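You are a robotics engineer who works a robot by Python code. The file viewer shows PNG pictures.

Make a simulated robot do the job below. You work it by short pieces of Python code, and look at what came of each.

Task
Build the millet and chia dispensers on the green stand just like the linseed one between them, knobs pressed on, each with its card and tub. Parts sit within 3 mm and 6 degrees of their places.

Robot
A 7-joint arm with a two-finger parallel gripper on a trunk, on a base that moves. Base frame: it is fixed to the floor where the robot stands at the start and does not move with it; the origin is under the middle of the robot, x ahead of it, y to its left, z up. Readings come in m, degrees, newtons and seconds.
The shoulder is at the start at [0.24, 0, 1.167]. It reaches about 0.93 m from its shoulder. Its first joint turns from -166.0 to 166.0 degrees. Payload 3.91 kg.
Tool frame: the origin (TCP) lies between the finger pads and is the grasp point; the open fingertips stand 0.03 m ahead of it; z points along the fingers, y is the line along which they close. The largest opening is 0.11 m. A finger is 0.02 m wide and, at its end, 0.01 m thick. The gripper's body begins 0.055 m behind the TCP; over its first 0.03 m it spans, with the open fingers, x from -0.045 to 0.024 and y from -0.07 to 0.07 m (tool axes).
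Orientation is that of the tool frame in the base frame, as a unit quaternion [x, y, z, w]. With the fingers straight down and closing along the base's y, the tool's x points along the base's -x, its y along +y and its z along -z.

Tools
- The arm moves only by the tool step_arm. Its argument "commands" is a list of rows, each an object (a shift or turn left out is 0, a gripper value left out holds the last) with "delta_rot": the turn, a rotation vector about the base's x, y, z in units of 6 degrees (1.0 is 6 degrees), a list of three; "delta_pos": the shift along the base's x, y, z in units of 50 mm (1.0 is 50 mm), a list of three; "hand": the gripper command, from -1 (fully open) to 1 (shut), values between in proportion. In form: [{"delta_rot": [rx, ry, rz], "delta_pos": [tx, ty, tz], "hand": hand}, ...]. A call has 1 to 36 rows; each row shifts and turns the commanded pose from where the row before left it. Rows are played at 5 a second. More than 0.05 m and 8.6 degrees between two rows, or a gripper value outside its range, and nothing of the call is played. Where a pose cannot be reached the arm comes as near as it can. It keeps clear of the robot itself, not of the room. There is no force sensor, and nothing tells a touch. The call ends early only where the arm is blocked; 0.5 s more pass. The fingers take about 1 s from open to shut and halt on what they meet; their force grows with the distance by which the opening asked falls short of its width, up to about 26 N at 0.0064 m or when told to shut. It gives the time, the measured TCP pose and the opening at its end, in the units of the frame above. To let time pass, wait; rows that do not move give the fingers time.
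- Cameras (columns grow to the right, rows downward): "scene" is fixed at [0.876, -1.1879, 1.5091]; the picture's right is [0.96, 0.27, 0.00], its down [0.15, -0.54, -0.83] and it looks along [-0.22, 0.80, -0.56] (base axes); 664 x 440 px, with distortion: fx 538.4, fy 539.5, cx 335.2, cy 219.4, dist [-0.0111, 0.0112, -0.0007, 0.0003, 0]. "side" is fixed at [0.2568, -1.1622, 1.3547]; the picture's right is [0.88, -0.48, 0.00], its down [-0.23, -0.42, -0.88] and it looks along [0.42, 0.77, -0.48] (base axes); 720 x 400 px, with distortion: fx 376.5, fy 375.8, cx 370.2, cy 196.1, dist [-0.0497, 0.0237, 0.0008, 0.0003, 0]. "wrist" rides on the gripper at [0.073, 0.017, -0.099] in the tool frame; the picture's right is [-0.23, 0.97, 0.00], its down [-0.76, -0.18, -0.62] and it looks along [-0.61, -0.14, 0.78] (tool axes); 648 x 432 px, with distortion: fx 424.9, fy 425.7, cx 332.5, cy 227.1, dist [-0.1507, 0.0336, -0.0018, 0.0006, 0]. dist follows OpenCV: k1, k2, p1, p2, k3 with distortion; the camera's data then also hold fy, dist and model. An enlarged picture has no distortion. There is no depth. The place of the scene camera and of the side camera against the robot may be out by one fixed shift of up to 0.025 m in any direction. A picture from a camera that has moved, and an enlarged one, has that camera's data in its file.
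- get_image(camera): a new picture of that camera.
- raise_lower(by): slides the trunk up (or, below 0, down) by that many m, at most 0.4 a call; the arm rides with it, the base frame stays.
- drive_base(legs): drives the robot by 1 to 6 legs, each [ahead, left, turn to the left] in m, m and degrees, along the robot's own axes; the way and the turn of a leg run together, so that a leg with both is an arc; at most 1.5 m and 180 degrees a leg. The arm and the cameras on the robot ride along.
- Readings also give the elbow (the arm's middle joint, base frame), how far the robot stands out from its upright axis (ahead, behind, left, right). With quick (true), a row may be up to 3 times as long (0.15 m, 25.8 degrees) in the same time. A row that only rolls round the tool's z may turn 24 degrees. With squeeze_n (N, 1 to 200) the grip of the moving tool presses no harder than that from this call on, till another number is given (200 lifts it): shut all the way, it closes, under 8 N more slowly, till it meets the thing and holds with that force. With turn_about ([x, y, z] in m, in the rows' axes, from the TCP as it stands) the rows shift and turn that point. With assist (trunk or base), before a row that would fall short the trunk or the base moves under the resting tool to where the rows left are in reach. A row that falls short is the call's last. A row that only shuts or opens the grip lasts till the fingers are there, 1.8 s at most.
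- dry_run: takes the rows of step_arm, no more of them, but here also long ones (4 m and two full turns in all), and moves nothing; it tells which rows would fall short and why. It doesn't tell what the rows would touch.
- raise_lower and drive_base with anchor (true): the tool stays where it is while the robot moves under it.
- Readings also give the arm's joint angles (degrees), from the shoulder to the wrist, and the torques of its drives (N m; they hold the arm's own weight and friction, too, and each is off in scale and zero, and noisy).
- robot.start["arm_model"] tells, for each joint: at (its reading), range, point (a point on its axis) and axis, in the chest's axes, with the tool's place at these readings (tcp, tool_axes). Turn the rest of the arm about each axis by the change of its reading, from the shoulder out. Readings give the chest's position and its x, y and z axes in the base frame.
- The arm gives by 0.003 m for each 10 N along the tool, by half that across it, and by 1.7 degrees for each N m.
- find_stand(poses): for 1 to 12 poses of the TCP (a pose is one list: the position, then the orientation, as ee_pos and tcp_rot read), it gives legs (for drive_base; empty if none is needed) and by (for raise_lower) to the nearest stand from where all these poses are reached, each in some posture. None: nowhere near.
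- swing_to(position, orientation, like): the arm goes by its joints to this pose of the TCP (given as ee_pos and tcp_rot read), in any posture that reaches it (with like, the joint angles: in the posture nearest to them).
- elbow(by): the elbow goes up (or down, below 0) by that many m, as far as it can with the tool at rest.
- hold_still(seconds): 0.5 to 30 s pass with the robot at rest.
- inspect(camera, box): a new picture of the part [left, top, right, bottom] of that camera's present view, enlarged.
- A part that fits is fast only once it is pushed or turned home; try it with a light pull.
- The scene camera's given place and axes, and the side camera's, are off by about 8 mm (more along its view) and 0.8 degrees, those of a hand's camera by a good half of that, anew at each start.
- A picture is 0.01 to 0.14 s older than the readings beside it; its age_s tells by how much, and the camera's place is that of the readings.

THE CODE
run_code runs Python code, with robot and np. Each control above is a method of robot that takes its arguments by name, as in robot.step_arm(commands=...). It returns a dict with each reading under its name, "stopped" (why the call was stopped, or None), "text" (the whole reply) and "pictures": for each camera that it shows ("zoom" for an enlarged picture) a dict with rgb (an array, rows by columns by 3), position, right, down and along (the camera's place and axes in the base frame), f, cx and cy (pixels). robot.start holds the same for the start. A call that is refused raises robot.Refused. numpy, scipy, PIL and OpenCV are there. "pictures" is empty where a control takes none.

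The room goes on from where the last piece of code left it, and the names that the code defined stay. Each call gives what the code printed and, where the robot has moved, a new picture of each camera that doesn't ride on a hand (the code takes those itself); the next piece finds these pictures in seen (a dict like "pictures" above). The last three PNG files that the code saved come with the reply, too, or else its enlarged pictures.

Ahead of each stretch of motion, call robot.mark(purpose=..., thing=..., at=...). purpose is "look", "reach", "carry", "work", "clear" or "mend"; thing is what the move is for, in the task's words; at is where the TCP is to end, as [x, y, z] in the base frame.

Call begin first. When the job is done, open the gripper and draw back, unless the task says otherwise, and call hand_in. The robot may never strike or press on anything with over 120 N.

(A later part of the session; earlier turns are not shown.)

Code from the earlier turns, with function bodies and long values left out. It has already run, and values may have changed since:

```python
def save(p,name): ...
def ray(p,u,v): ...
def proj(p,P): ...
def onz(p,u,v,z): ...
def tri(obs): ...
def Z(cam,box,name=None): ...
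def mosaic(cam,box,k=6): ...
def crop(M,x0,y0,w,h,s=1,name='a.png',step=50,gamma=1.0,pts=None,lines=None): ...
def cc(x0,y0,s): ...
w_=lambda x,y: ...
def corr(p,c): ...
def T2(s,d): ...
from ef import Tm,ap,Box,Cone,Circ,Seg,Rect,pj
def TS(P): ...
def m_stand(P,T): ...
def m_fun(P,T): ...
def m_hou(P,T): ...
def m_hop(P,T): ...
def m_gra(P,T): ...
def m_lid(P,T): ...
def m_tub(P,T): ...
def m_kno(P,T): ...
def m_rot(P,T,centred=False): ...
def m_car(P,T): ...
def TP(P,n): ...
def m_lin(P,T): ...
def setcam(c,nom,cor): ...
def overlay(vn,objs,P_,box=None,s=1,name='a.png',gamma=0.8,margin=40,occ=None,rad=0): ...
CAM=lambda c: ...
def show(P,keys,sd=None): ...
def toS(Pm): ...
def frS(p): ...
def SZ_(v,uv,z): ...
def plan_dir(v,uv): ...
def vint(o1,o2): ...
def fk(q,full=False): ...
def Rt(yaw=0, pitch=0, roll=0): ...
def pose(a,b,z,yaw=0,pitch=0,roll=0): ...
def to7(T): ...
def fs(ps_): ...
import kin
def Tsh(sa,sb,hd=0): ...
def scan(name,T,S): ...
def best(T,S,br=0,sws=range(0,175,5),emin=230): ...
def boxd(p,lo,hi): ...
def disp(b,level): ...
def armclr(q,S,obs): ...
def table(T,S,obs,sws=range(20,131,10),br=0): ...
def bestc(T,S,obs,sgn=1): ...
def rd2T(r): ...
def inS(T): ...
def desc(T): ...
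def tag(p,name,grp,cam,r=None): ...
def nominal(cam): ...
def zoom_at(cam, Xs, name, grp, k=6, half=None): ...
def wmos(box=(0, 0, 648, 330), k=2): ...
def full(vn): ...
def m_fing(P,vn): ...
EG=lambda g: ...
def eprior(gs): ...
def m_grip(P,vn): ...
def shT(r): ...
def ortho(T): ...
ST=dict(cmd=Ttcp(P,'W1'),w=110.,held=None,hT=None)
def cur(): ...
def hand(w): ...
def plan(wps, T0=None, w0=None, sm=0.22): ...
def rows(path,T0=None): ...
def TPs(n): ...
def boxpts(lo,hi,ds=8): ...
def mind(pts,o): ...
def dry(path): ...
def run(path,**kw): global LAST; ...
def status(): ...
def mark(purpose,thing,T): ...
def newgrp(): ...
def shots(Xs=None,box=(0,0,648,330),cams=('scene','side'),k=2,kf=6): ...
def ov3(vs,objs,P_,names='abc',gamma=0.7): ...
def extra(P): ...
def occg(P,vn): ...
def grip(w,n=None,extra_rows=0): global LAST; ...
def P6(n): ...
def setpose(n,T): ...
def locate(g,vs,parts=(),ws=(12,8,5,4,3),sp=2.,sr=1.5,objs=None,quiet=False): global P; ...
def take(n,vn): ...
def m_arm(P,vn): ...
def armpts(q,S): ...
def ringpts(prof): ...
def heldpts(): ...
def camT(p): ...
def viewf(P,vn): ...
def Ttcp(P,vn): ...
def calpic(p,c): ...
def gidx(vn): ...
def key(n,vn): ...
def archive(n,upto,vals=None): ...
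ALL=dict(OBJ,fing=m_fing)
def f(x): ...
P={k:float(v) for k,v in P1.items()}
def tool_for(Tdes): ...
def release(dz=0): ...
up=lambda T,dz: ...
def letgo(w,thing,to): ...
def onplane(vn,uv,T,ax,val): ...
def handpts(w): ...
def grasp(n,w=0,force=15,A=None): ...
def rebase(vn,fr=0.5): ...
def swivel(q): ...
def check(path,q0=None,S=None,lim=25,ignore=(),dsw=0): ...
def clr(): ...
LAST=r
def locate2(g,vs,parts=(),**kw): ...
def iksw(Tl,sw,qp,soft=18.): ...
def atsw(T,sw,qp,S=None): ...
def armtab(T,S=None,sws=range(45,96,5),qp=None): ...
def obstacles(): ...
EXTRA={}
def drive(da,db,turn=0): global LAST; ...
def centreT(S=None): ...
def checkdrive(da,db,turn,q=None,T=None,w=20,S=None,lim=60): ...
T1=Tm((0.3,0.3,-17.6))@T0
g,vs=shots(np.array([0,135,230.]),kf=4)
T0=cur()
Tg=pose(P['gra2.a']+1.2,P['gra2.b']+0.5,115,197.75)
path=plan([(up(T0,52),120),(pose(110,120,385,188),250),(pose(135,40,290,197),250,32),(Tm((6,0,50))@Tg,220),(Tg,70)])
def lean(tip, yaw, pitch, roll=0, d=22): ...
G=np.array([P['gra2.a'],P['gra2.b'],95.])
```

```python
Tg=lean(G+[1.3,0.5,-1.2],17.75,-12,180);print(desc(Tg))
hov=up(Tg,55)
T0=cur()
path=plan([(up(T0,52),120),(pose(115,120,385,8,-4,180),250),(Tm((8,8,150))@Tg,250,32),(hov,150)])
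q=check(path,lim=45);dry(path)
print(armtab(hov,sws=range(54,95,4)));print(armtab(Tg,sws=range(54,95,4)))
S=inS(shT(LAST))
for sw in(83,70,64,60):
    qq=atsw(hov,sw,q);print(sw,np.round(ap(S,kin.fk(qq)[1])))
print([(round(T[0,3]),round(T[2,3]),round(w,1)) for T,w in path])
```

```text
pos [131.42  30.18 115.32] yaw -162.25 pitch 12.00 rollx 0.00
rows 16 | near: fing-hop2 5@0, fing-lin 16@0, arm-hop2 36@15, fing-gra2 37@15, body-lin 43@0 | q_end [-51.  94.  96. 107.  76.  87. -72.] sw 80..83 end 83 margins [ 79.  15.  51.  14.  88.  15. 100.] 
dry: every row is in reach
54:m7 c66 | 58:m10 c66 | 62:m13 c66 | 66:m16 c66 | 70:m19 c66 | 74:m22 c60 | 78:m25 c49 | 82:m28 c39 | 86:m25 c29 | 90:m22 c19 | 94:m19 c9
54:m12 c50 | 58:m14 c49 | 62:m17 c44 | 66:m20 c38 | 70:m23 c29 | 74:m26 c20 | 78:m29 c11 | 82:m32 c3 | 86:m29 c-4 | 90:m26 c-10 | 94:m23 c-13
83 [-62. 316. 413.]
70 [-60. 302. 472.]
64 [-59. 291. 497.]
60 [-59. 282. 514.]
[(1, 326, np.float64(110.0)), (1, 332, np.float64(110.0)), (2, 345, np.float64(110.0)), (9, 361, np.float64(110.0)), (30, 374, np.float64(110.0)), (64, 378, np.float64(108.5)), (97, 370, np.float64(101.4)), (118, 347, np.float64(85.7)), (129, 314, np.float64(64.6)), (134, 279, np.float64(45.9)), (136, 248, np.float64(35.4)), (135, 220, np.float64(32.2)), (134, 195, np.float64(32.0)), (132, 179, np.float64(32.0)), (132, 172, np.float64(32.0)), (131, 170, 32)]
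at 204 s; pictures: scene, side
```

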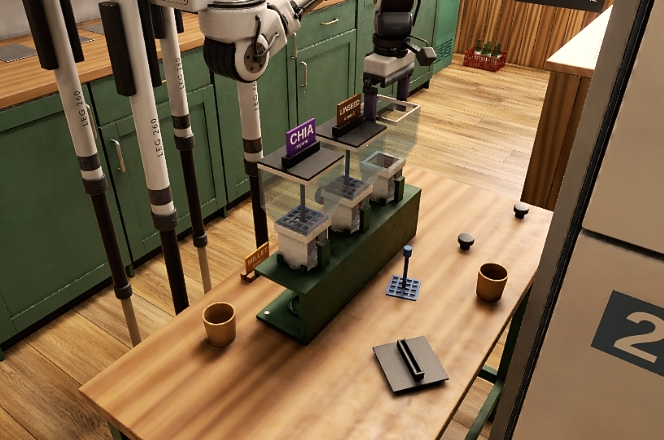

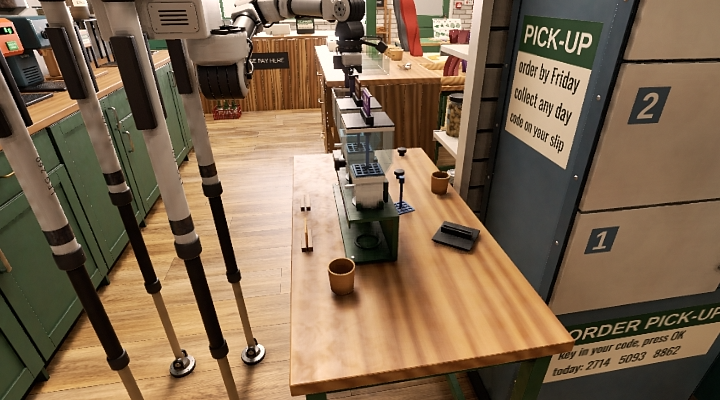

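```python
mark('reach','millet grate',Tg)
run(path);clr()
ez=toS(np.array(LAST['elbow']))[2] if False else ap(inS(shT(LAST)),kin.fk(LAST['joint angles'])[1])[2]
by=(490-ez)/1000;print('elbow z',ez,by)
r=robot.elbow(by=float(by));LAST=r;print(r['text'][:200]);status();clr()
g,vs=shots(np.array([125,28,90.]),kf=5)
A=locate(g,vs,['gra2'])
ov3(vs,ALL,P)
```

```text
t 208.0 read pos [130.51  30.22 171.36] yaw -162.24 pitch 11.82 rollx -0.10 | read-cmd [-0.9  0.   1. ] rot [ 0.15 -0.14 -0.01] | w 32.1 | q [-50.0, 100.3, 100.6, 107.1, 71.5, 80.9, -70.4] elbow [-58. 309. 452.] trunk [-0.685, -0.002]
sw 75.4 arm clearance 56 (hop2)
elbow z 447.54760342267747 0.04245239657732253
t: 208.8
ee_pos: [0.8095, -0.3565, 0.9503]
tcp_rot: [0.994, -0.011, -0.104, -0.002]
grip_width: 0.0321
joint angles: [-48.1, 108.0, 106.6, 106.9, 64.8, 73.9, -67.2]
joint torques: [-0.29, 16.0, -8.07,
t 208.8 read pos [130.43  28.61 170.16] yaw -162.24 pitch 11.95 rollx -0.10 | read-cmd [-1.  -1.6 -0.2] rot [ 0.11 -0.02 -0.02] | w 32.1 | q [-48.1, 108.0, 106.6, 106.9, 64.8, 73.9, -67.2] elbow [-59. 294. 493.] trunk [-0.685, -0.002]
sw 65.8 arm clearance 66 (lin)
{'g50w': (766, 0.64), 'g50c': (641, 0.32), 'g50i': (2676, 0.3)}
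tool pos [130.44  29.55 171.41] yaw -162.33 pitch 11.79 rollx 0.04 | minus cmd [-0.99 -0.63  1.09] [ 0.03 -0.21 -0.07] e [ 0.31  0.89  1.25 -0.14 -0.15 -0.06] sd [0.06 0.07 0.08 0.02 0.03 0.02]
gra2.a=125.86(0.05), gra2.b=28.43(0.08), gra2.z=-0.19(0.08), gra2.rx=-0.11(0.05), gra2.ry=-0.13(0.05), gra2.t=17.94(0.14)
at 209 s; pictures: scene, side, a.png, b.png, c.png
```

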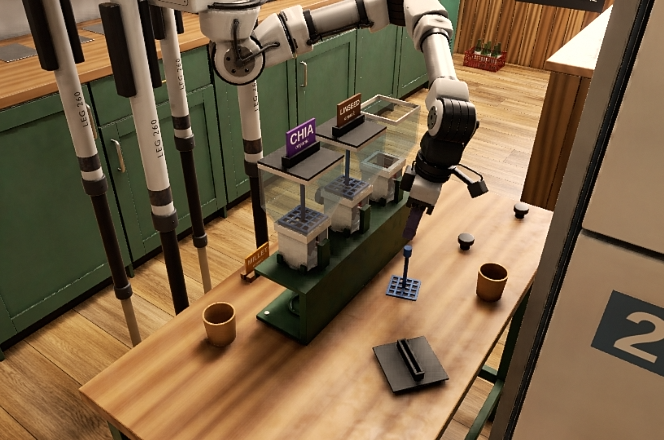

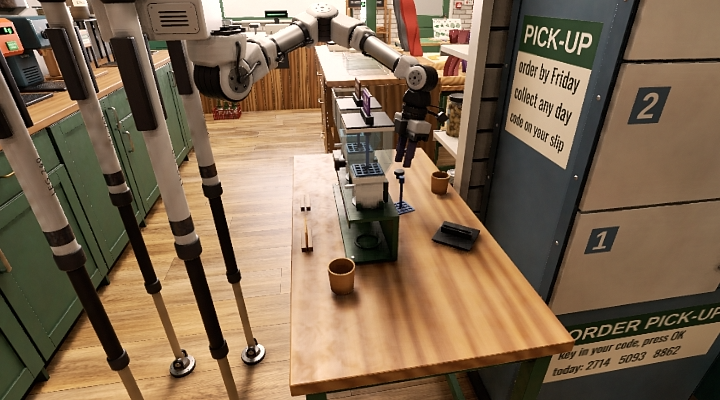

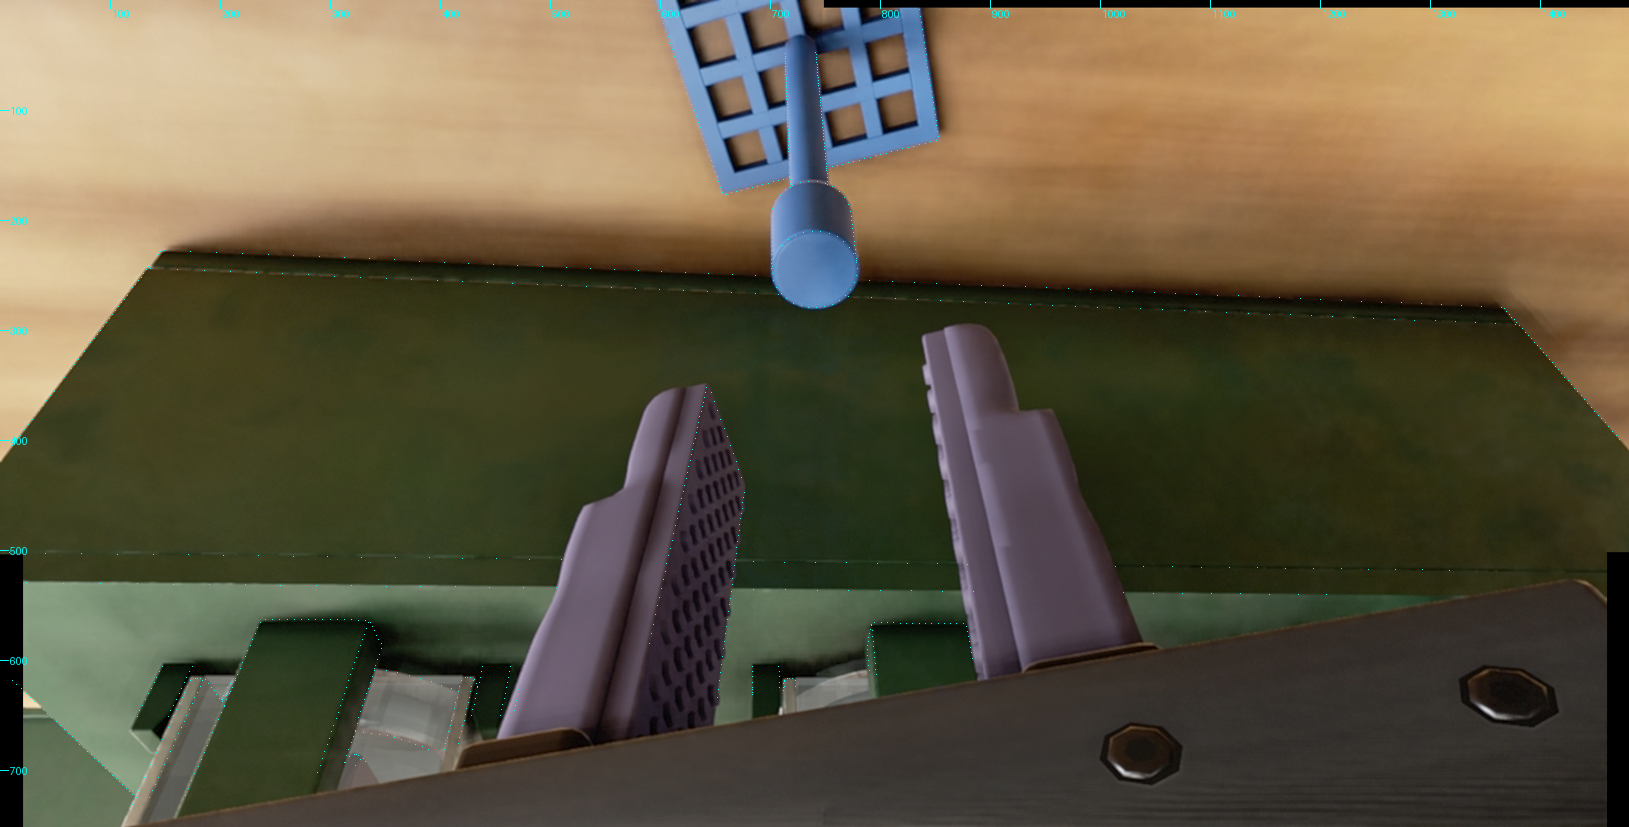

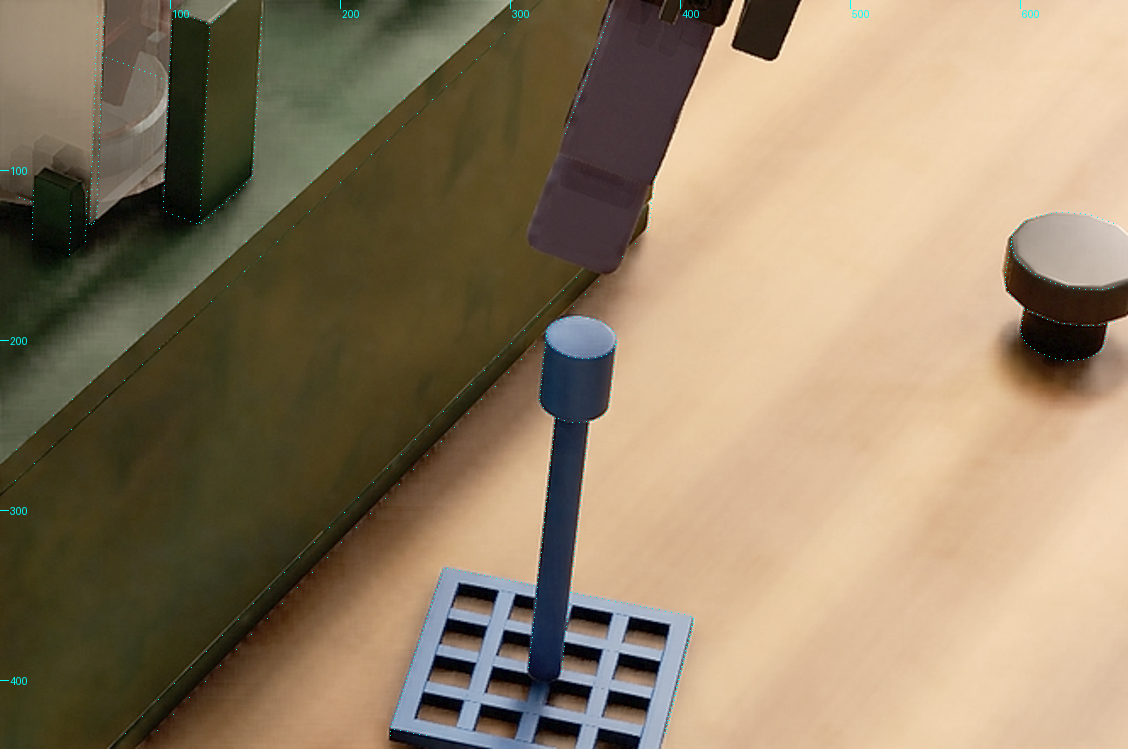

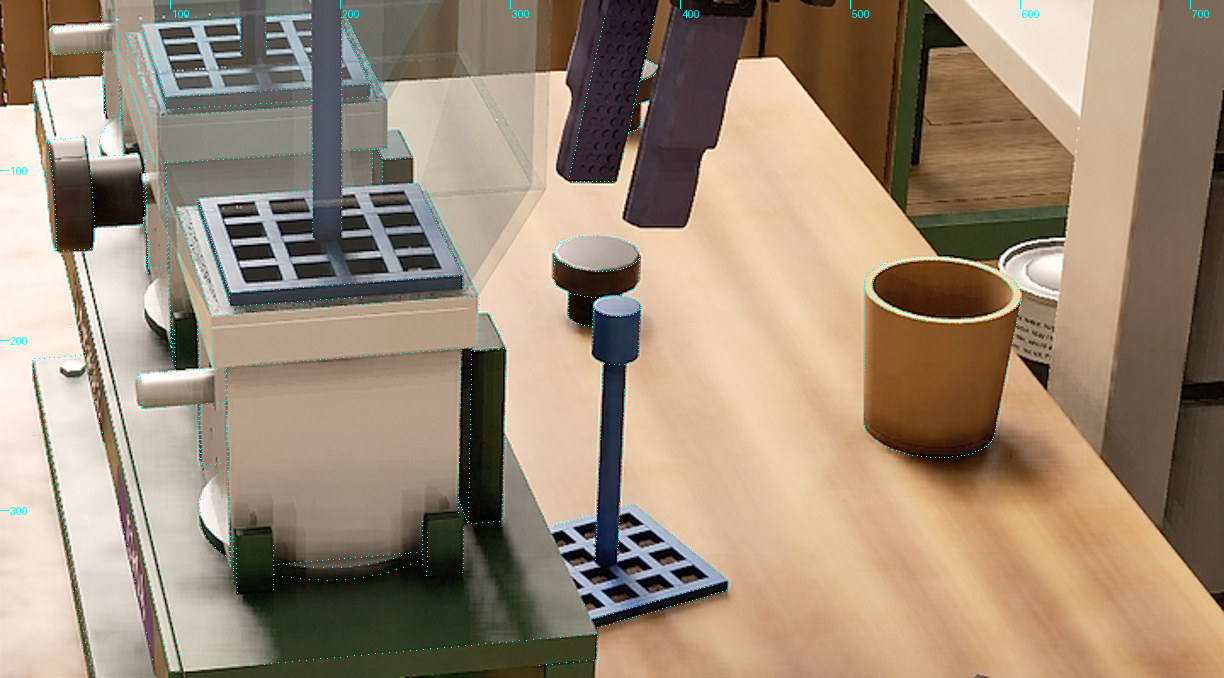

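```python
T0=cur();T1=Tm((-0.1,0.3,-56))@T0
path=plan([(up(T1,6),70),(T1,25)])
check(path,lim=45);run(path);clr()
g,vs=shots(np.array([125,28,90.]),kf=5)
A=locate(g,vs,['gra2'])
print(np.round(np.linalg.inv(A)@[P['gra2.a'],P['gra2.b'],95,1],2))
grasp('gra2',0,15,A=A)
T0=cur()
Tg=tool_for(Tm((0,135,206.95),rz=90));print(desc(Tg))
Rz=lambda T,d:Tm(T[:3,3])@Tm(rz=d)@Tm(-T[:3,3])@T
hov=Tm((1.0,0.5,14))@Tg
top=Tm((0,0,134))@Tg
path=plan([(up(T0,40),120),(Tm((5,50,200))@Rz(T0,35),250),(Tm((110,0,0))@top,250),(Tm((3,0,3))@top,200),(up(hov,70),120),(hov,90)])
check(path,lim=40);dry(path)
```

```text
rows 10 | near: fing-gra2 8@9, arm-hop2 36@9, body-lin 44@0 | q_end [-47. 103. 111. 106.  70.  70. -68.] sw 67..67 end 67 margins [116.  17.  36.  40.  94.  40. 104.] 
t 210.9 read pos [130.3   28.99 115.56] yaw -162.26 pitch 12.06 rollx 0.02 | read-cmd [-1.  -1.5  1.2] rot [-0.04  0.05 -0.  ] | w 32.1 | q [-46.3, 103.6, 111.9, 105.9, 69.7, 69.8, -67.8] elbow [-48. 290. 460.] trunk [-0.685, -0.002]
sw 65.8 arm clearance 38 (hop2)
{'g51w': (402, 0.45), 'g51c': (547, 0.32), 'g51i': (2541, 0.3)}
tool pos [129.62  29.89 115.25] yaw -162.45 pitch 11.89 rollx -0.02 | minus cmd [-1.7  -0.59  0.93] [ 0.05 -0.1  -0.21] e [-0.35  1.07 -0.32  0.03 -0.18 -0.2 ] sd [0.12 0.16 0.17 0.05 0.05 0.04]
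gra2.a=125.87(0.06), gra2.b=28.43(0.12), gra2.z=-0.27(0.10), gra2.rx=-0.08(0.06), gra2.ry=-0.16(0.07), gra2.t=17.76(0.10)
[ 0.24  0.26 20.64  1.  ]
t 212.5 read pos [130.3   28.99 115.56] yaw -162.27 pitch 12.06 rollx 0.14 | read-cmd [-1.  -1.5  1.2] rot [-0.14  0.02  0.01] | w 14.7 | q [-46.3, 103.6, 111.9, 105.9, 69.7, 69.8, -67.8] elbow [-48. 290. 460.] trunk [-0.685, -0.002]
pos [ -0.07 139.34 322.45] yaw -90.20 pitch 12.04 rollx -0.10
rows 24 | near: held-hop2 -42@20, fing-hop2 -17@23, held-table -0@0, held-hou2 17@23, held-rot2 27@23, held-stand 27@5, arm-hop2 39@0, body-hop2 40@6 | q_end [ -88.  101.   69.  130.   59.   90. -135.] sw 66..89 end 89 margins [76. 14. 35. 17. 94. 14. 37.] 
dry: every row is in reach
at 213 s; pictures: scene, side, 718_zoom.png, 719_zoom.png, 720_zoom.png
```

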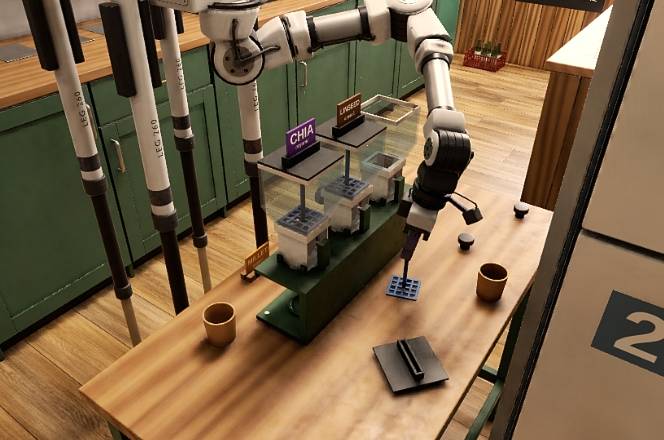

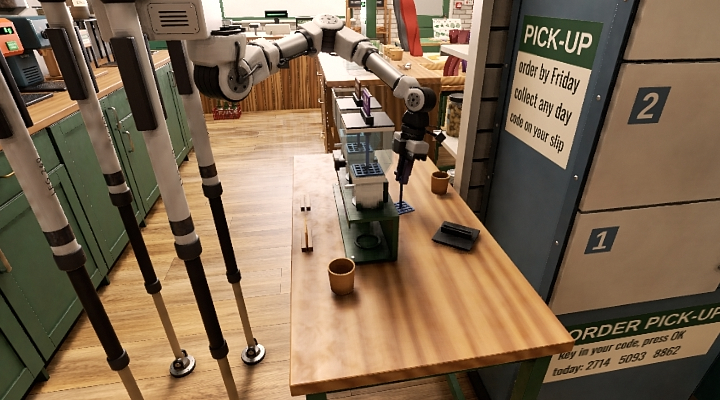

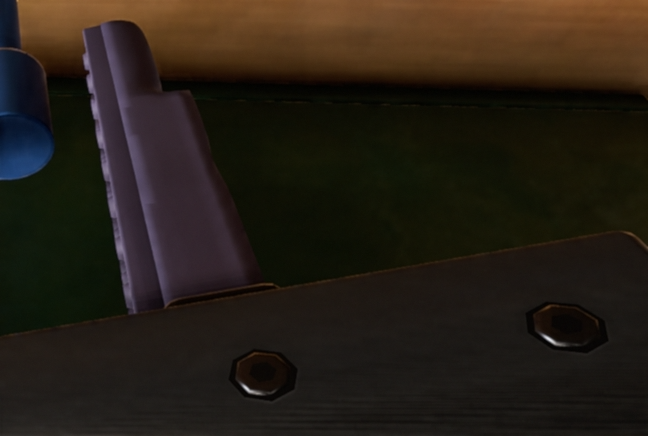

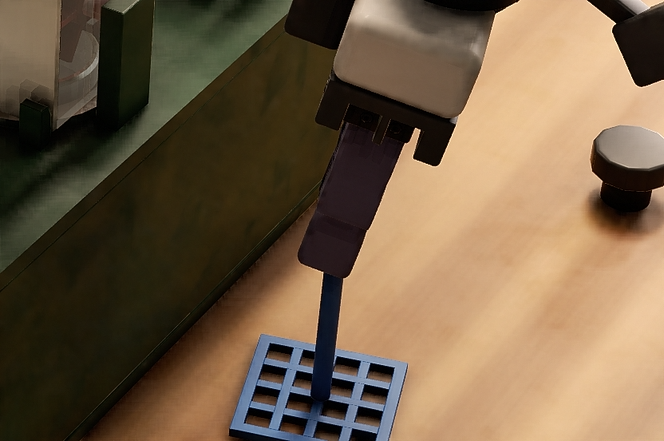

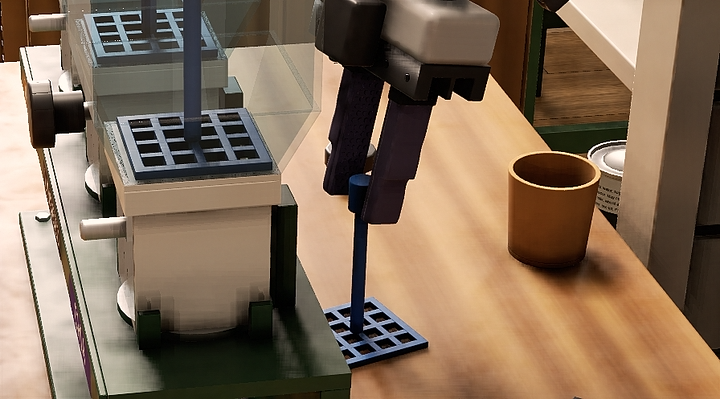

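```python
H=TPs('hop2')
EXTRA['hopw']=[(H,[45.5,-49.2,45],[49.2,49.2,130]),(H,[-49.2,-49.2,45],[-45.5,49.2,130]),(H,[-49.2,45.5,45],[49.2,49.2,130]),(H,[-49.2,-49.2,45],[49.2,-45.5,130])]
top=Tm((0,0,138))@Tg
path=plan([(up(T0,40),120),(Tm((12,50,200))@Rz(T0,35),250),(Tm((125,0,0))@top,250),(Tm((20,0,4))@top,200),(Tm((0,0,0))@top,70),(up(hov,70),120),(hov,90)])
check(path,lim=40,ignore=('hop2',));dry(path)
print([(round(T[0,3]),round(T[1,3]),round(T[2,3])) for T,w in path])
```

```text
rows 26 | near: held-table -0@0, held-hopw 12@18, held-hou2 17@25, fing-hopw 25@25, held-rot2 27@25, held-stand 28@0, arm-hopw 39@0 | q_end [ -88.  101.   69.  130.   59.   90. -135.] sw 66..89 end 89 margins [76. 13. 35. 17. 94. 14. 37.] 
dry: every row is in reach
[(131, 30, 115), (131, 31, 121), (132, 31, 137), (132, 35, 162), (134, 43, 193), (137, 53, 228), (139, 65, 263), (141, 76, 298), (140, 88, 330), (137, 100, 362), (134, 112, 392), (128, 124, 422), (116, 133, 445), (91, 138, 458), (58, 139, 463), (29, 139, 462), (11, 139, 457), (3, 139, 444), (1, 140, 425), (1, 140, 404), (1, 140, 385), (1, 140, 368), (1, 140, 352), (1, 140, 342), (1, 140, 337), (1, 140, 336)]
at 213 s; pictures: scene, side
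```

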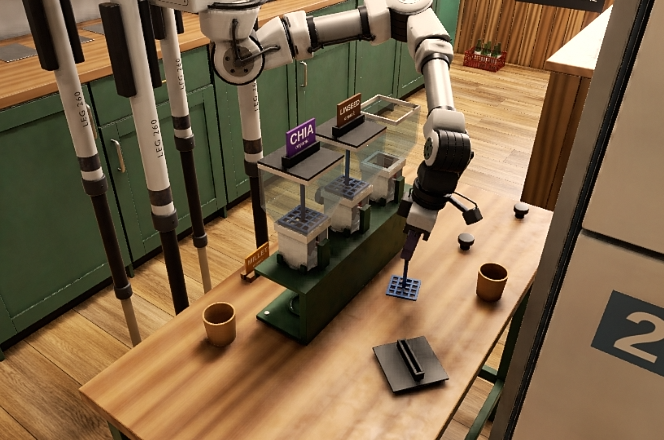

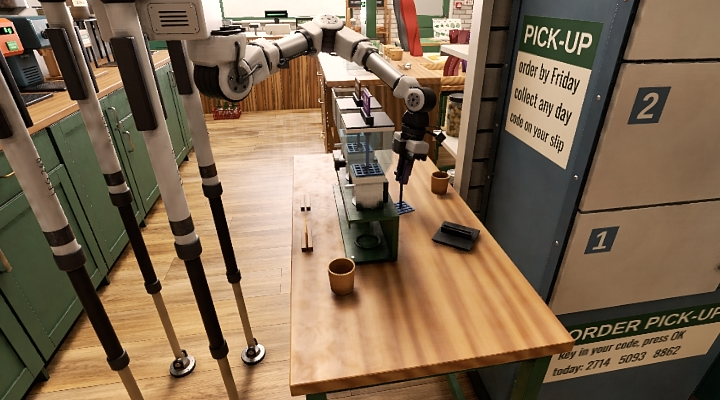

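```python
mark('carry','millet grate',Tg)
run(path)
g,vs=shots(np.array([0,135,260.]),kf=4)
A=locate(g,vs,['hop2']);clr()
ov3(vs,ALL,P)
```

```text
t 218.1 read pos [ -0.46 140.79 338.56] yaw -90.56 pitch 12.05 rollx -0.07 | read-cmd [-1.4  0.9  2.1] rot [-0.   -0.04 -0.36] | w 14.7 | q [-89.2, 102.7, 69.5, 130.0, 58.3, 88.7, -134.0] elbow [-278.  404.  481.] trunk [-0.685, -0.002]
{'g52w': (1830, 0.39), 'g52c': (2496, 0.24), 'g52i': (3008, 0.17)}
tool pos [ -0.54 139.56 338.02] yaw -90.45 pitch 11.98 rollx 0.05 | minus cmd [-1.47 -0.28  1.56] [ 0.06 -0.15 -0.22] e [-0.48 -1.14 -0.55  0.02 -0.13  0.13] sd [0.04 0.1  0.06 0.02 0.02 0.02]
hop2.a=-0.02(0.06), hop2.b=134.96(0.10), hop2.z=191.87(0.04), hop2.rx=-0.05(0.03), hop2.ry=-0.04(0.03), hop2.t=-0.26(0.03)
gra2.a=-0.58(0.05), gra2.b=135.10(0.08), gra2.z=222.19(0.06), gra2.rx=-0.02(0.04), gra2.ry=-0.06(0.05), gra2.t=89.84(0.11)
in hand [ 19.68  -0.11 114.23] z axis [-0.209  0.001 -0.978] x axis [ 0.978 -0.005 -0.209]
sw 86.6 arm clearance 86 (hop2)
at 218 s; pictures: scene, side, a.png, b.png, c.png
```

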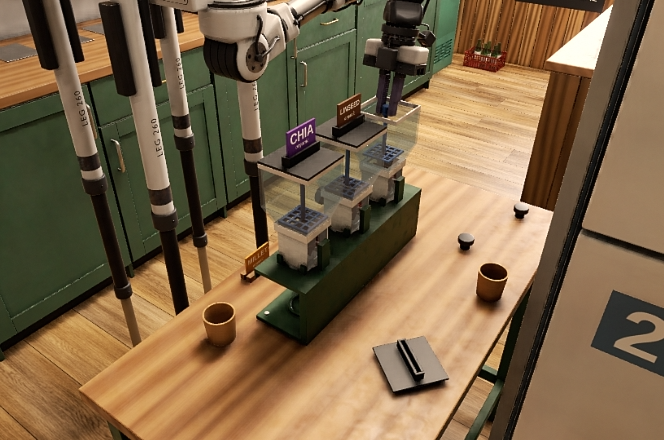

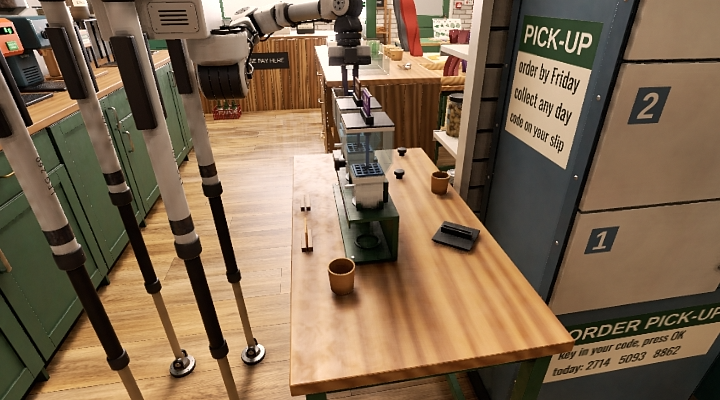

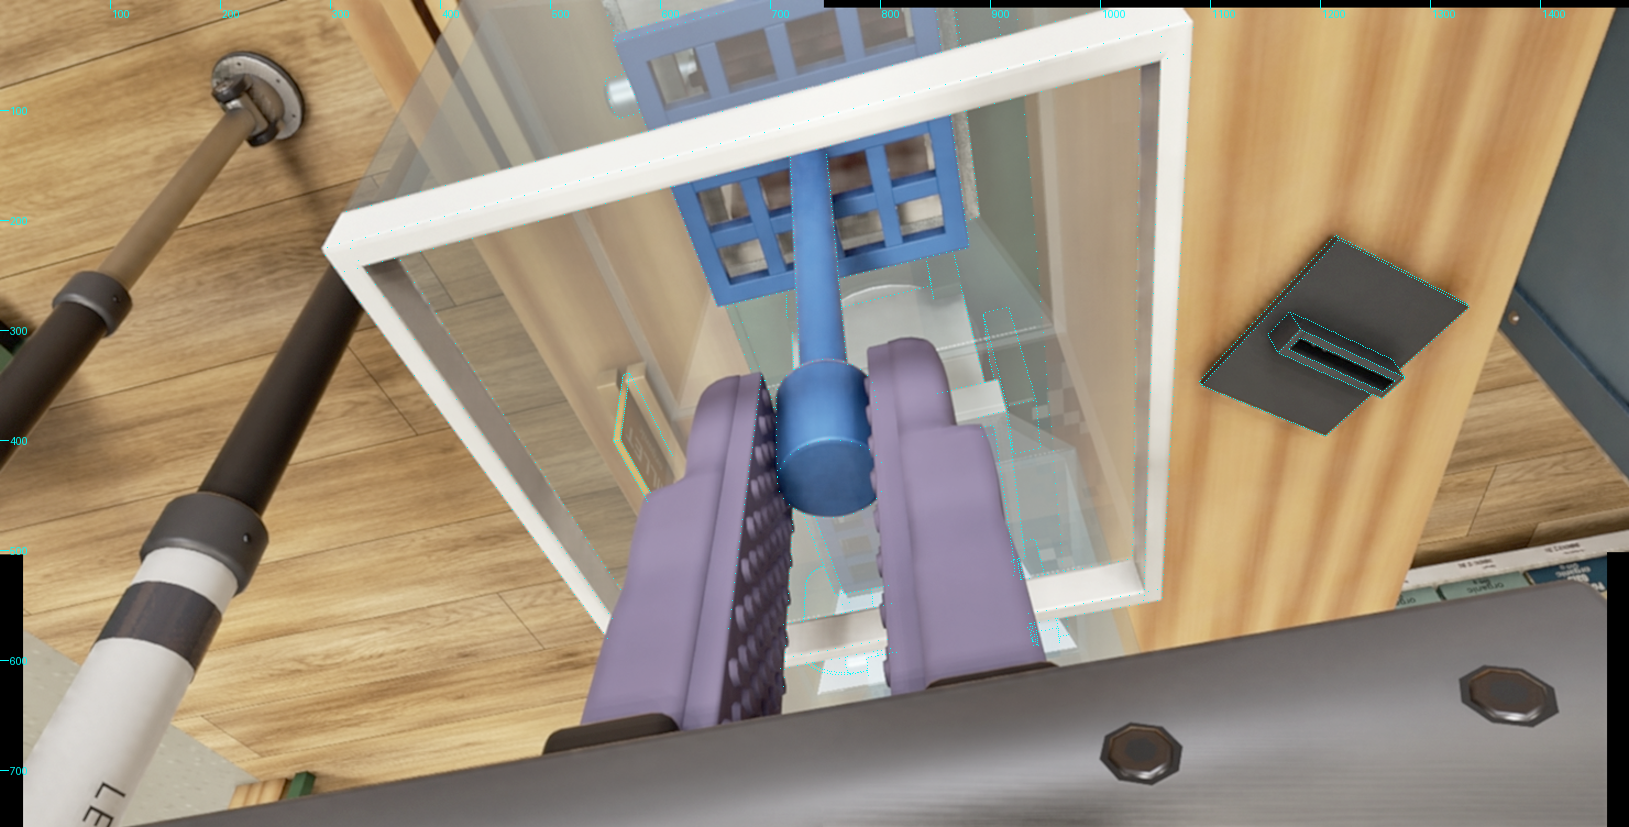

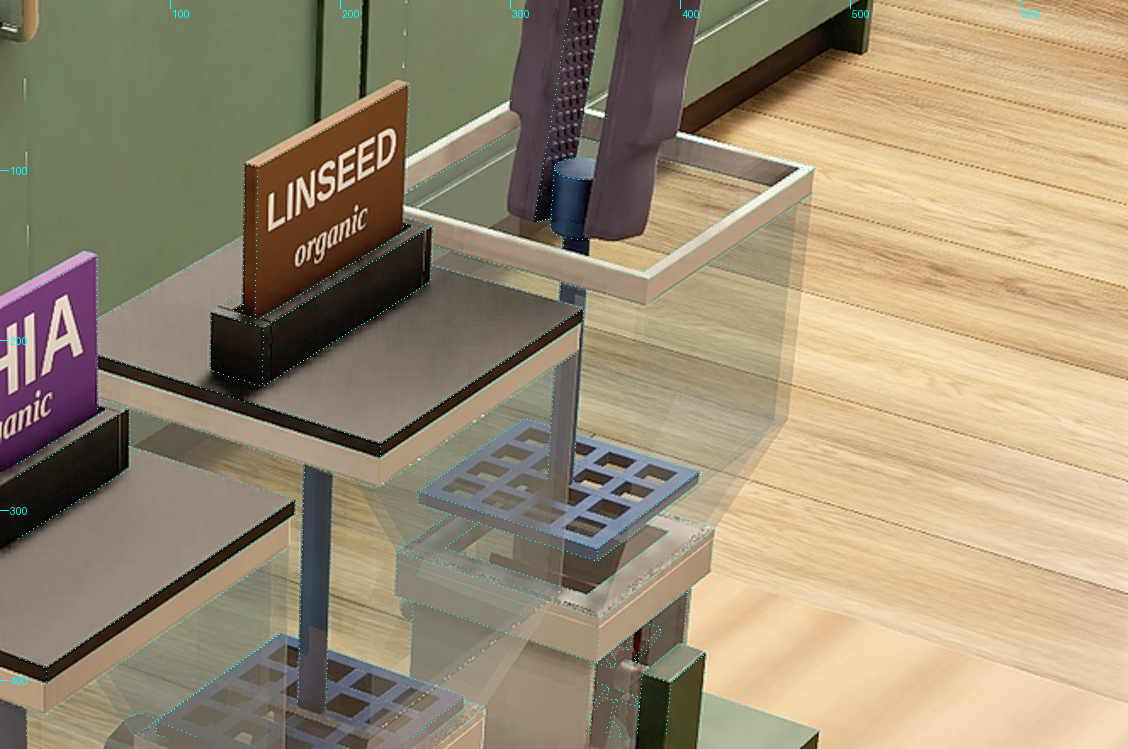

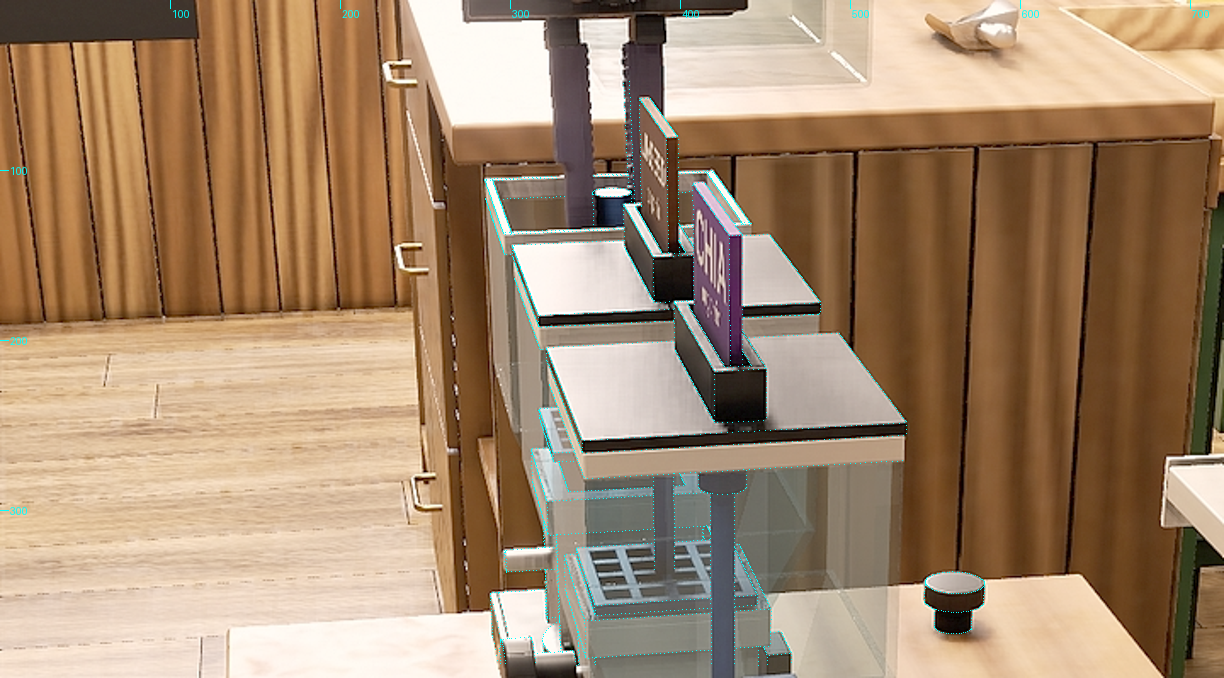

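```python
T0=cur();T1=Tm((0.3,0,-15.2))@T0
run(plan([(up(T1,3),25),(T1,8)]))
g,vs=shots(np.array([0,135,260.]),kf=4)
A=locate(g,vs,['hop2']);clr()
```

```text
t 220.0 read pos [ -0.21 138.23 323.16] yaw -90.56 pitch 12.05 rollx -0.07 | read-cmd [-1.4 -1.6  1.9] rot [-0.   -0.04 -0.36] | w 14.7 | q [-89.3, 101.9, 71.5, 130.9, 60.2, 87.4, -134.0] elbow [-276.  407.  475.] trunk [-0.685, -0.002]
{'g53w': (1789, 0.35), 'g53c': (2461, 0.26), 'g53i': (2978, 0.17)}
tool pos [  0.01 139.69 323.44] yaw -90.45 pitch 12.00 rollx 0.06 | minus cmd [-1.22 -0.15  2.18] [ 0.05 -0.15 -0.22] e [ 0.68  1.31  0.28  0.01 -0.13  0.14] sd [0.04 0.09 0.05 0.02 0.02 0.01]
hop2.a=-0.12(0.06), hop2.b=135.03(0.09), hop2.z=191.90(0.04), hop2.rx=-0.02(0.03), hop2.ry=-0.00(0.03), hop2.t=-0.27(0.03)
gra2.a=0.03(0.05), gra2.b=135.15(0.08), gra2.z=207.57(0.06), gra2.rx=-0.06(0.05), gra2.ry=-0.00(0.06), gra2.t=89.72(0.11)
in hand [ 19.65  -0.06 114.28] z axis [-0.208 -0.    -0.978] x axis [ 0.978 -0.003 -0.208]
sw 86.4 arm clearance 72 (hop2)
at 220 s; pictures: scene, side, 742_zoom.png, 743_zoom.png, 744_zoom.png
```

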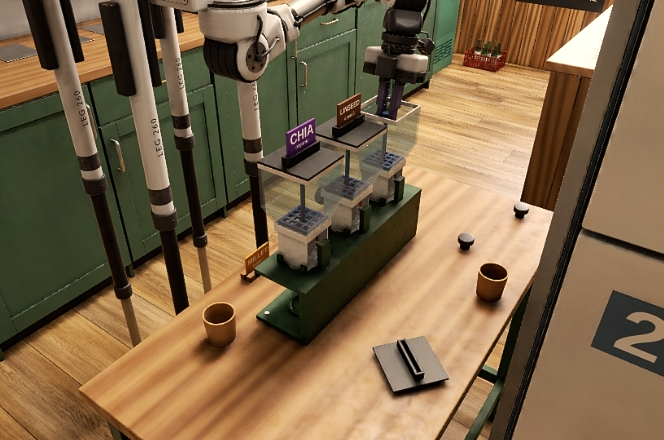

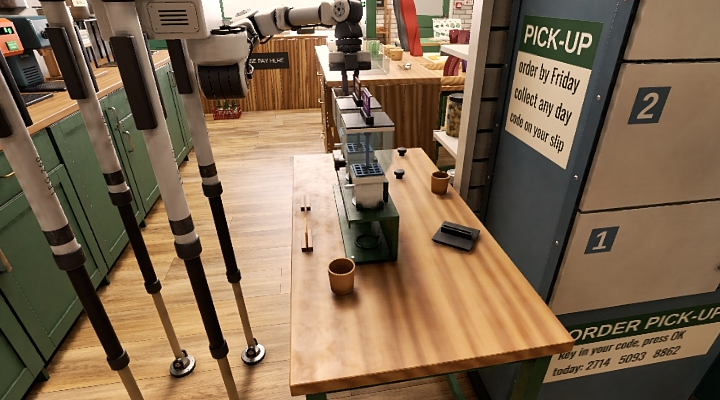

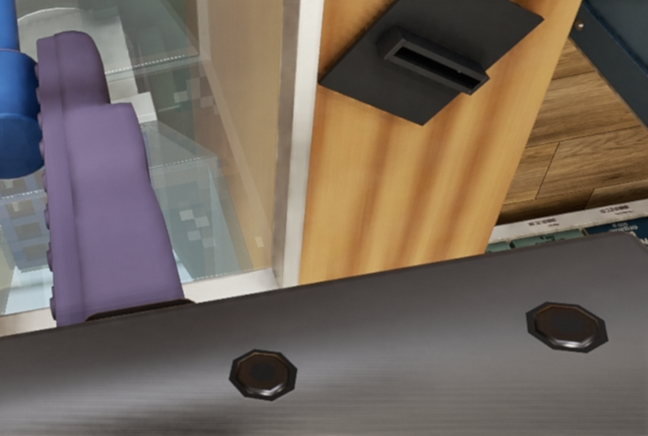

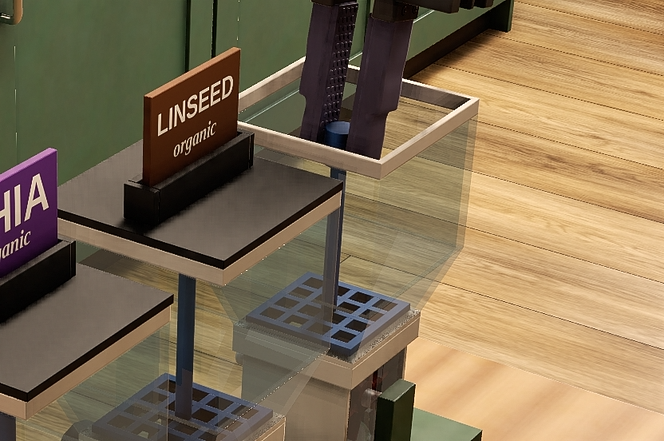

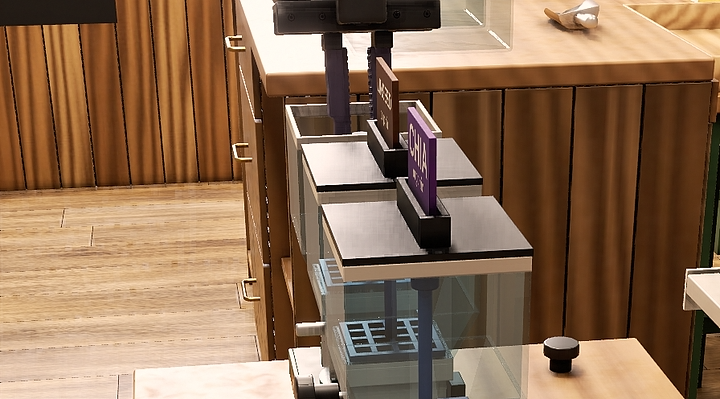

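```python
T0=cur();T1=up(T0,-0.7)
run([(T1,ST['w'])])
letgo(32,'millet grate',up(T1,55))
g,vs=shots(np.array([0,135,260.]),kf=4)
A=locate(g,vs,['hop2','gra2'])
Tl=pose(P['lid2.a']+1.2,P['lid2.b']+0.5,43,P['lid2.t']+90)
for z in(43,100,130,160,200,240): print(z,armtab(up(Tl,z-43),sws=range(50,95,6)))
T0=cur()
hov=up(Tl,150)
path=plan([(up(T0,65),130),(pose(120,105,395,235),250),(Tm((-10,25,90))@hov,250),(hov,200)])
q=check(path,lim=45,ignore=('hop2',));dry(path)
```

```text
t 220.4 read pos [ -0.32 139.78 322.36] yaw -90.56 pitch 12.05 rollx -0.07 | read-cmd [-1.6 -0.1  1.8] rot [-0.   -0.04 -0.36] | w 14.7 | q [-89.3, 101.9, 71.6, 131.0, 60.3, 87.4, -134.0] elbow [-276.  407.  475.] trunk [-0.685, -0.002]
t 221.4 read pos [ -0.42 139.74 322.36] yaw -90.56 pitch 12.05 rollx -0.07 | read-cmd [-1.6 -0.1  1.8] rot [-0.   -0.04 -0.36] | w 32.0 | q [-89.3, 101.9, 71.6, 131.0, 60.3, 87.3, -134.0] elbow [-276.  407.  475.] trunk [-0.685, -0.002]
{'g54w': (1686, 0.33), 'g54c': (2469, 0.25), 'g54i': (2944, 0.16)}
tool pos [ -0.03 139.78 322.56] yaw -90.46 pitch 12.02 rollx 0.06 | minus cmd [-1.26 -0.06  2.01] [ 0.02 -0.16 -0.23] e [ 0.38 -0.09  0.2  -0.02 -0.13  0.13] sd [0.04 0.09 0.05 0.02 0.02 0.01]
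hop2.a=-0.05(0.06), hop2.b=135.06(0.09), hop2.z=191.88(0.04), hop2.rx=-0.02(0.03), hop2.ry=-0.02(0.03), hop2.t=-0.27(0.03)
gra2.a=-0.01(0.05), gra2.b=135.22(0.08), gra2.z=206.70(0.06), gra2.rx=-0.04(0.04), gra2.ry=0.08(0.06), gra2.t=89.70(0.12)
43 50:m16 c42 | 56:m21 c41 | 62:m26 c38 | 68:m31 c19 | 74:m34 c0 | 80:m38 c-20 | 86:m38 c-41 | 92:m34 c-61
100 50:m15 c71 | 56:m19 c66 | 62:m22 c64 | 68:m26 c52 | 74:m29 c31 | 80:m33 c9 | 86:m33 c-11 | 92:m29 c-33
130 50:m13 c86 | 56:m16 c80 | 62:m20 c75 | 68:m23 c68 | 74:m27 c47 | 80:m31 c25 | 86:m31 c3 | 92:m27 c-18
160 50:m10 c100 | 56:m13 c93 | 62:m17 c87 | 68:m21 c82 | 74:m25 c62 | 80:m29 c41 | 86:m29 c18 | 92:m25 c-3
200 50:m7 c111 | 56:m10 c108 | 62:m14 c101 | 68:m18 c94 | 74:m22 c79 | 80:m26 c61 | 86:m26 c38 | 92:m22 c16
240 50:m4 c111 | 56:m7 c111 | 62:m11 c111 | 68:m15 c107 | 74:m19 c92 | 80:m23 c74 | 86:m23 c56 | 92:m19 c36
rows 26 | near: fing-gra2 7@2, fing-hopw 13@0, arm-hopw 38@25 | q_end [-21.  94.  93.  84.  86.  87. -24.] sw 85..86 end 85 margins [75. 16. 54. 16. 78. 14. 38.] 
dry: every row is in reach
at 221 s; pictures: scene, side, 753_zoom.png, 754_zoom.png, 755_zoom.png
```

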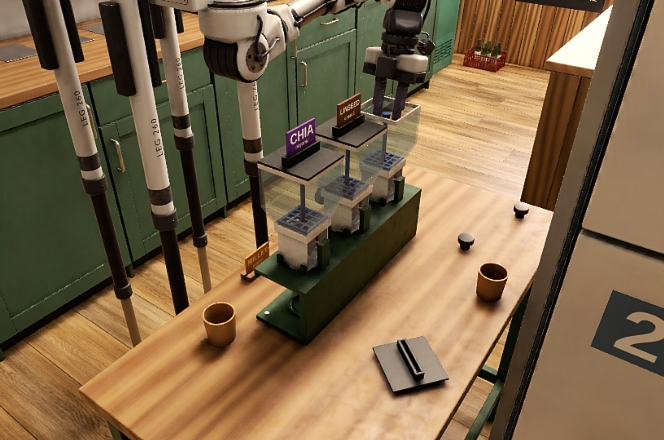

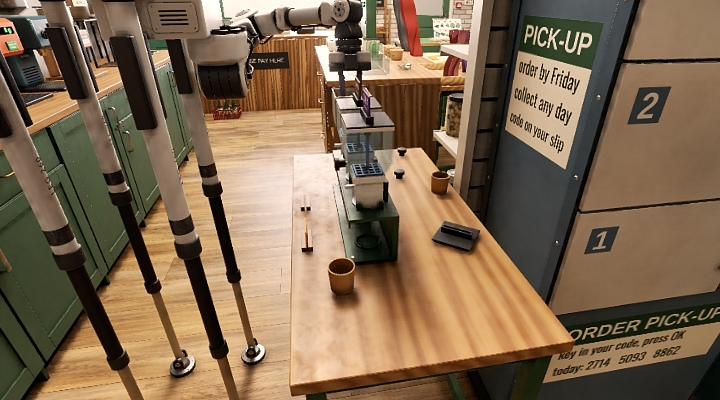

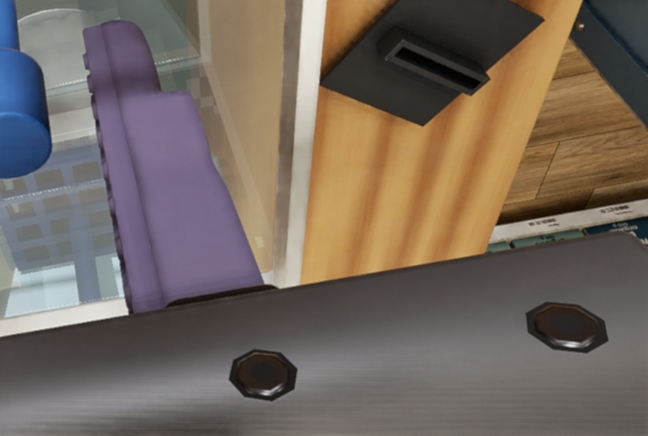

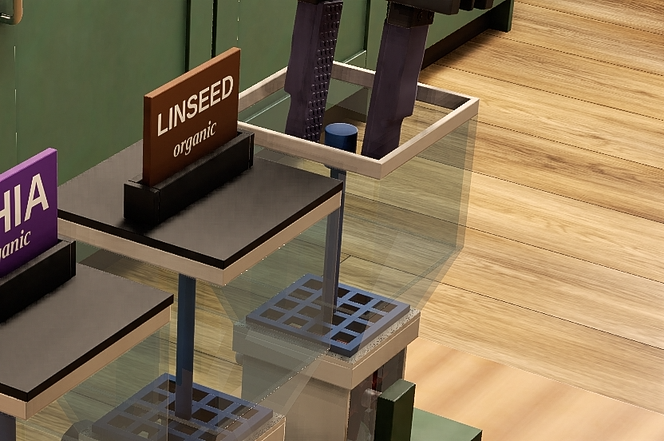

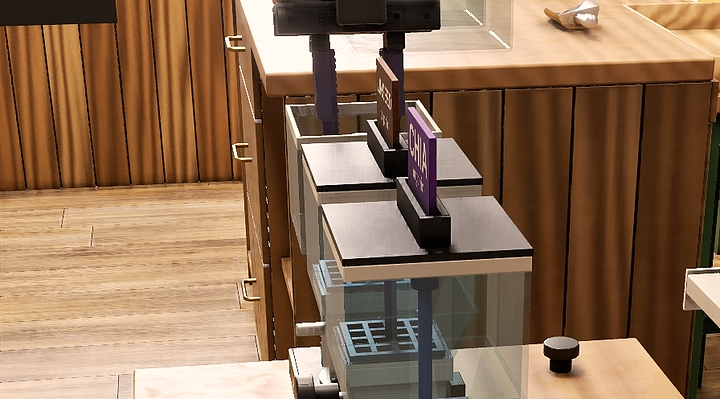

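```python
hov=up(Tl,160)
path=plan([(up(T0,70),130),(pose(120,105,400,235),250),(Tm((-10,25,85))@hov,250),(hov,200)])
mark('reach','millet lid',Tl)
run(path);clr()
S=inS(shT(LAST));q=np.array(LAST['joint angles'])
ez=ap(S,kin.fk(q)[1])[2];ez2=ap(S,kin.fk(atsw(hov,58,q))[1])[2]
print(ez,ez2)
r=robot.elbow(by=float((ez2-ez)/1000));LAST=r;status();clr()
g,vs=shots(np.array([231,-145,30.]),kf=5)
A=locate(g,vs,['lid2'])
path=plan([(up(Tl,40),180),(Tl,50)])
check(path,lim=50)
```

```text
t 226.9 read pos [ 231.2  -145.35  202.66] yaw 141.12 pitch -0.00 rollx -0.00 | read-cmd [-0.9 -0.5 -0.3] rot [-0.   -0.   -0.06] | w 32.0 | q [-21.2, 92.3, 89.9, 84.3, 87.7, 90.4, -23.8] elbow [ 33. 157. 403.] trunk [-0.685, -0.002]
sw 88.5 arm clearance 31 (hop2)
404.4707920286246 513.2313928623646
t 228.1 read pos [ 231.2  -145.35  203.16] yaw 141.22 pitch -0.00 rollx -0.00 | read-cmd [-0.9 -0.5  0.2] rot [-0.   -0.    0.04] | w 32.0 | q [-16.9, 112.6, 114.0, 84.3, 63.6, 70.4, -18.7] elbow [ 19. 128. 512.] trunk [-0.685, -0.002]
sw 57.5 arm clearance 107 (lin)
{'g55w': (763, 0.41), 'g55c': (490, 0.28), 'g55i': (758, 0.28)}
tool pos [ 229.92 -145.62  203.85] yaw 141.21 pitch -0.25 rollx -0.10 | minus cmd [-2.13 -0.76  0.85] [-0.07 -0.26  0.04] e [-1.29  0.17  0.68 -0.15 -0.22 -0.  ] sd [0.2  0.15 0.16 0.06 0.06 0.02]
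lid2.a=230.89(0.04), lid2.b=-145.21(0.06), lid2.z=-0.15(0.07), lid2.rx=0.10(0.06), lid2.ry=-0.14(0.06), lid2.t=51.18(0.05)
rows 12 | near: fing-lid2 1@11, fing-table 13@11, arm-hopw 27@11, arm-hop2 27@11, arm-lin 35@11, arm-gra2 46@11 | q_end [-15.  94. 118.  80.  80.  64. -22.] sw 66..66 end 66 margins [145.  17.  29.  63.  84.  40. 150.]
at 228 s; pictures: scene, side, 765_zoom.png, 766_zoom.png, 767_zoom.png
```

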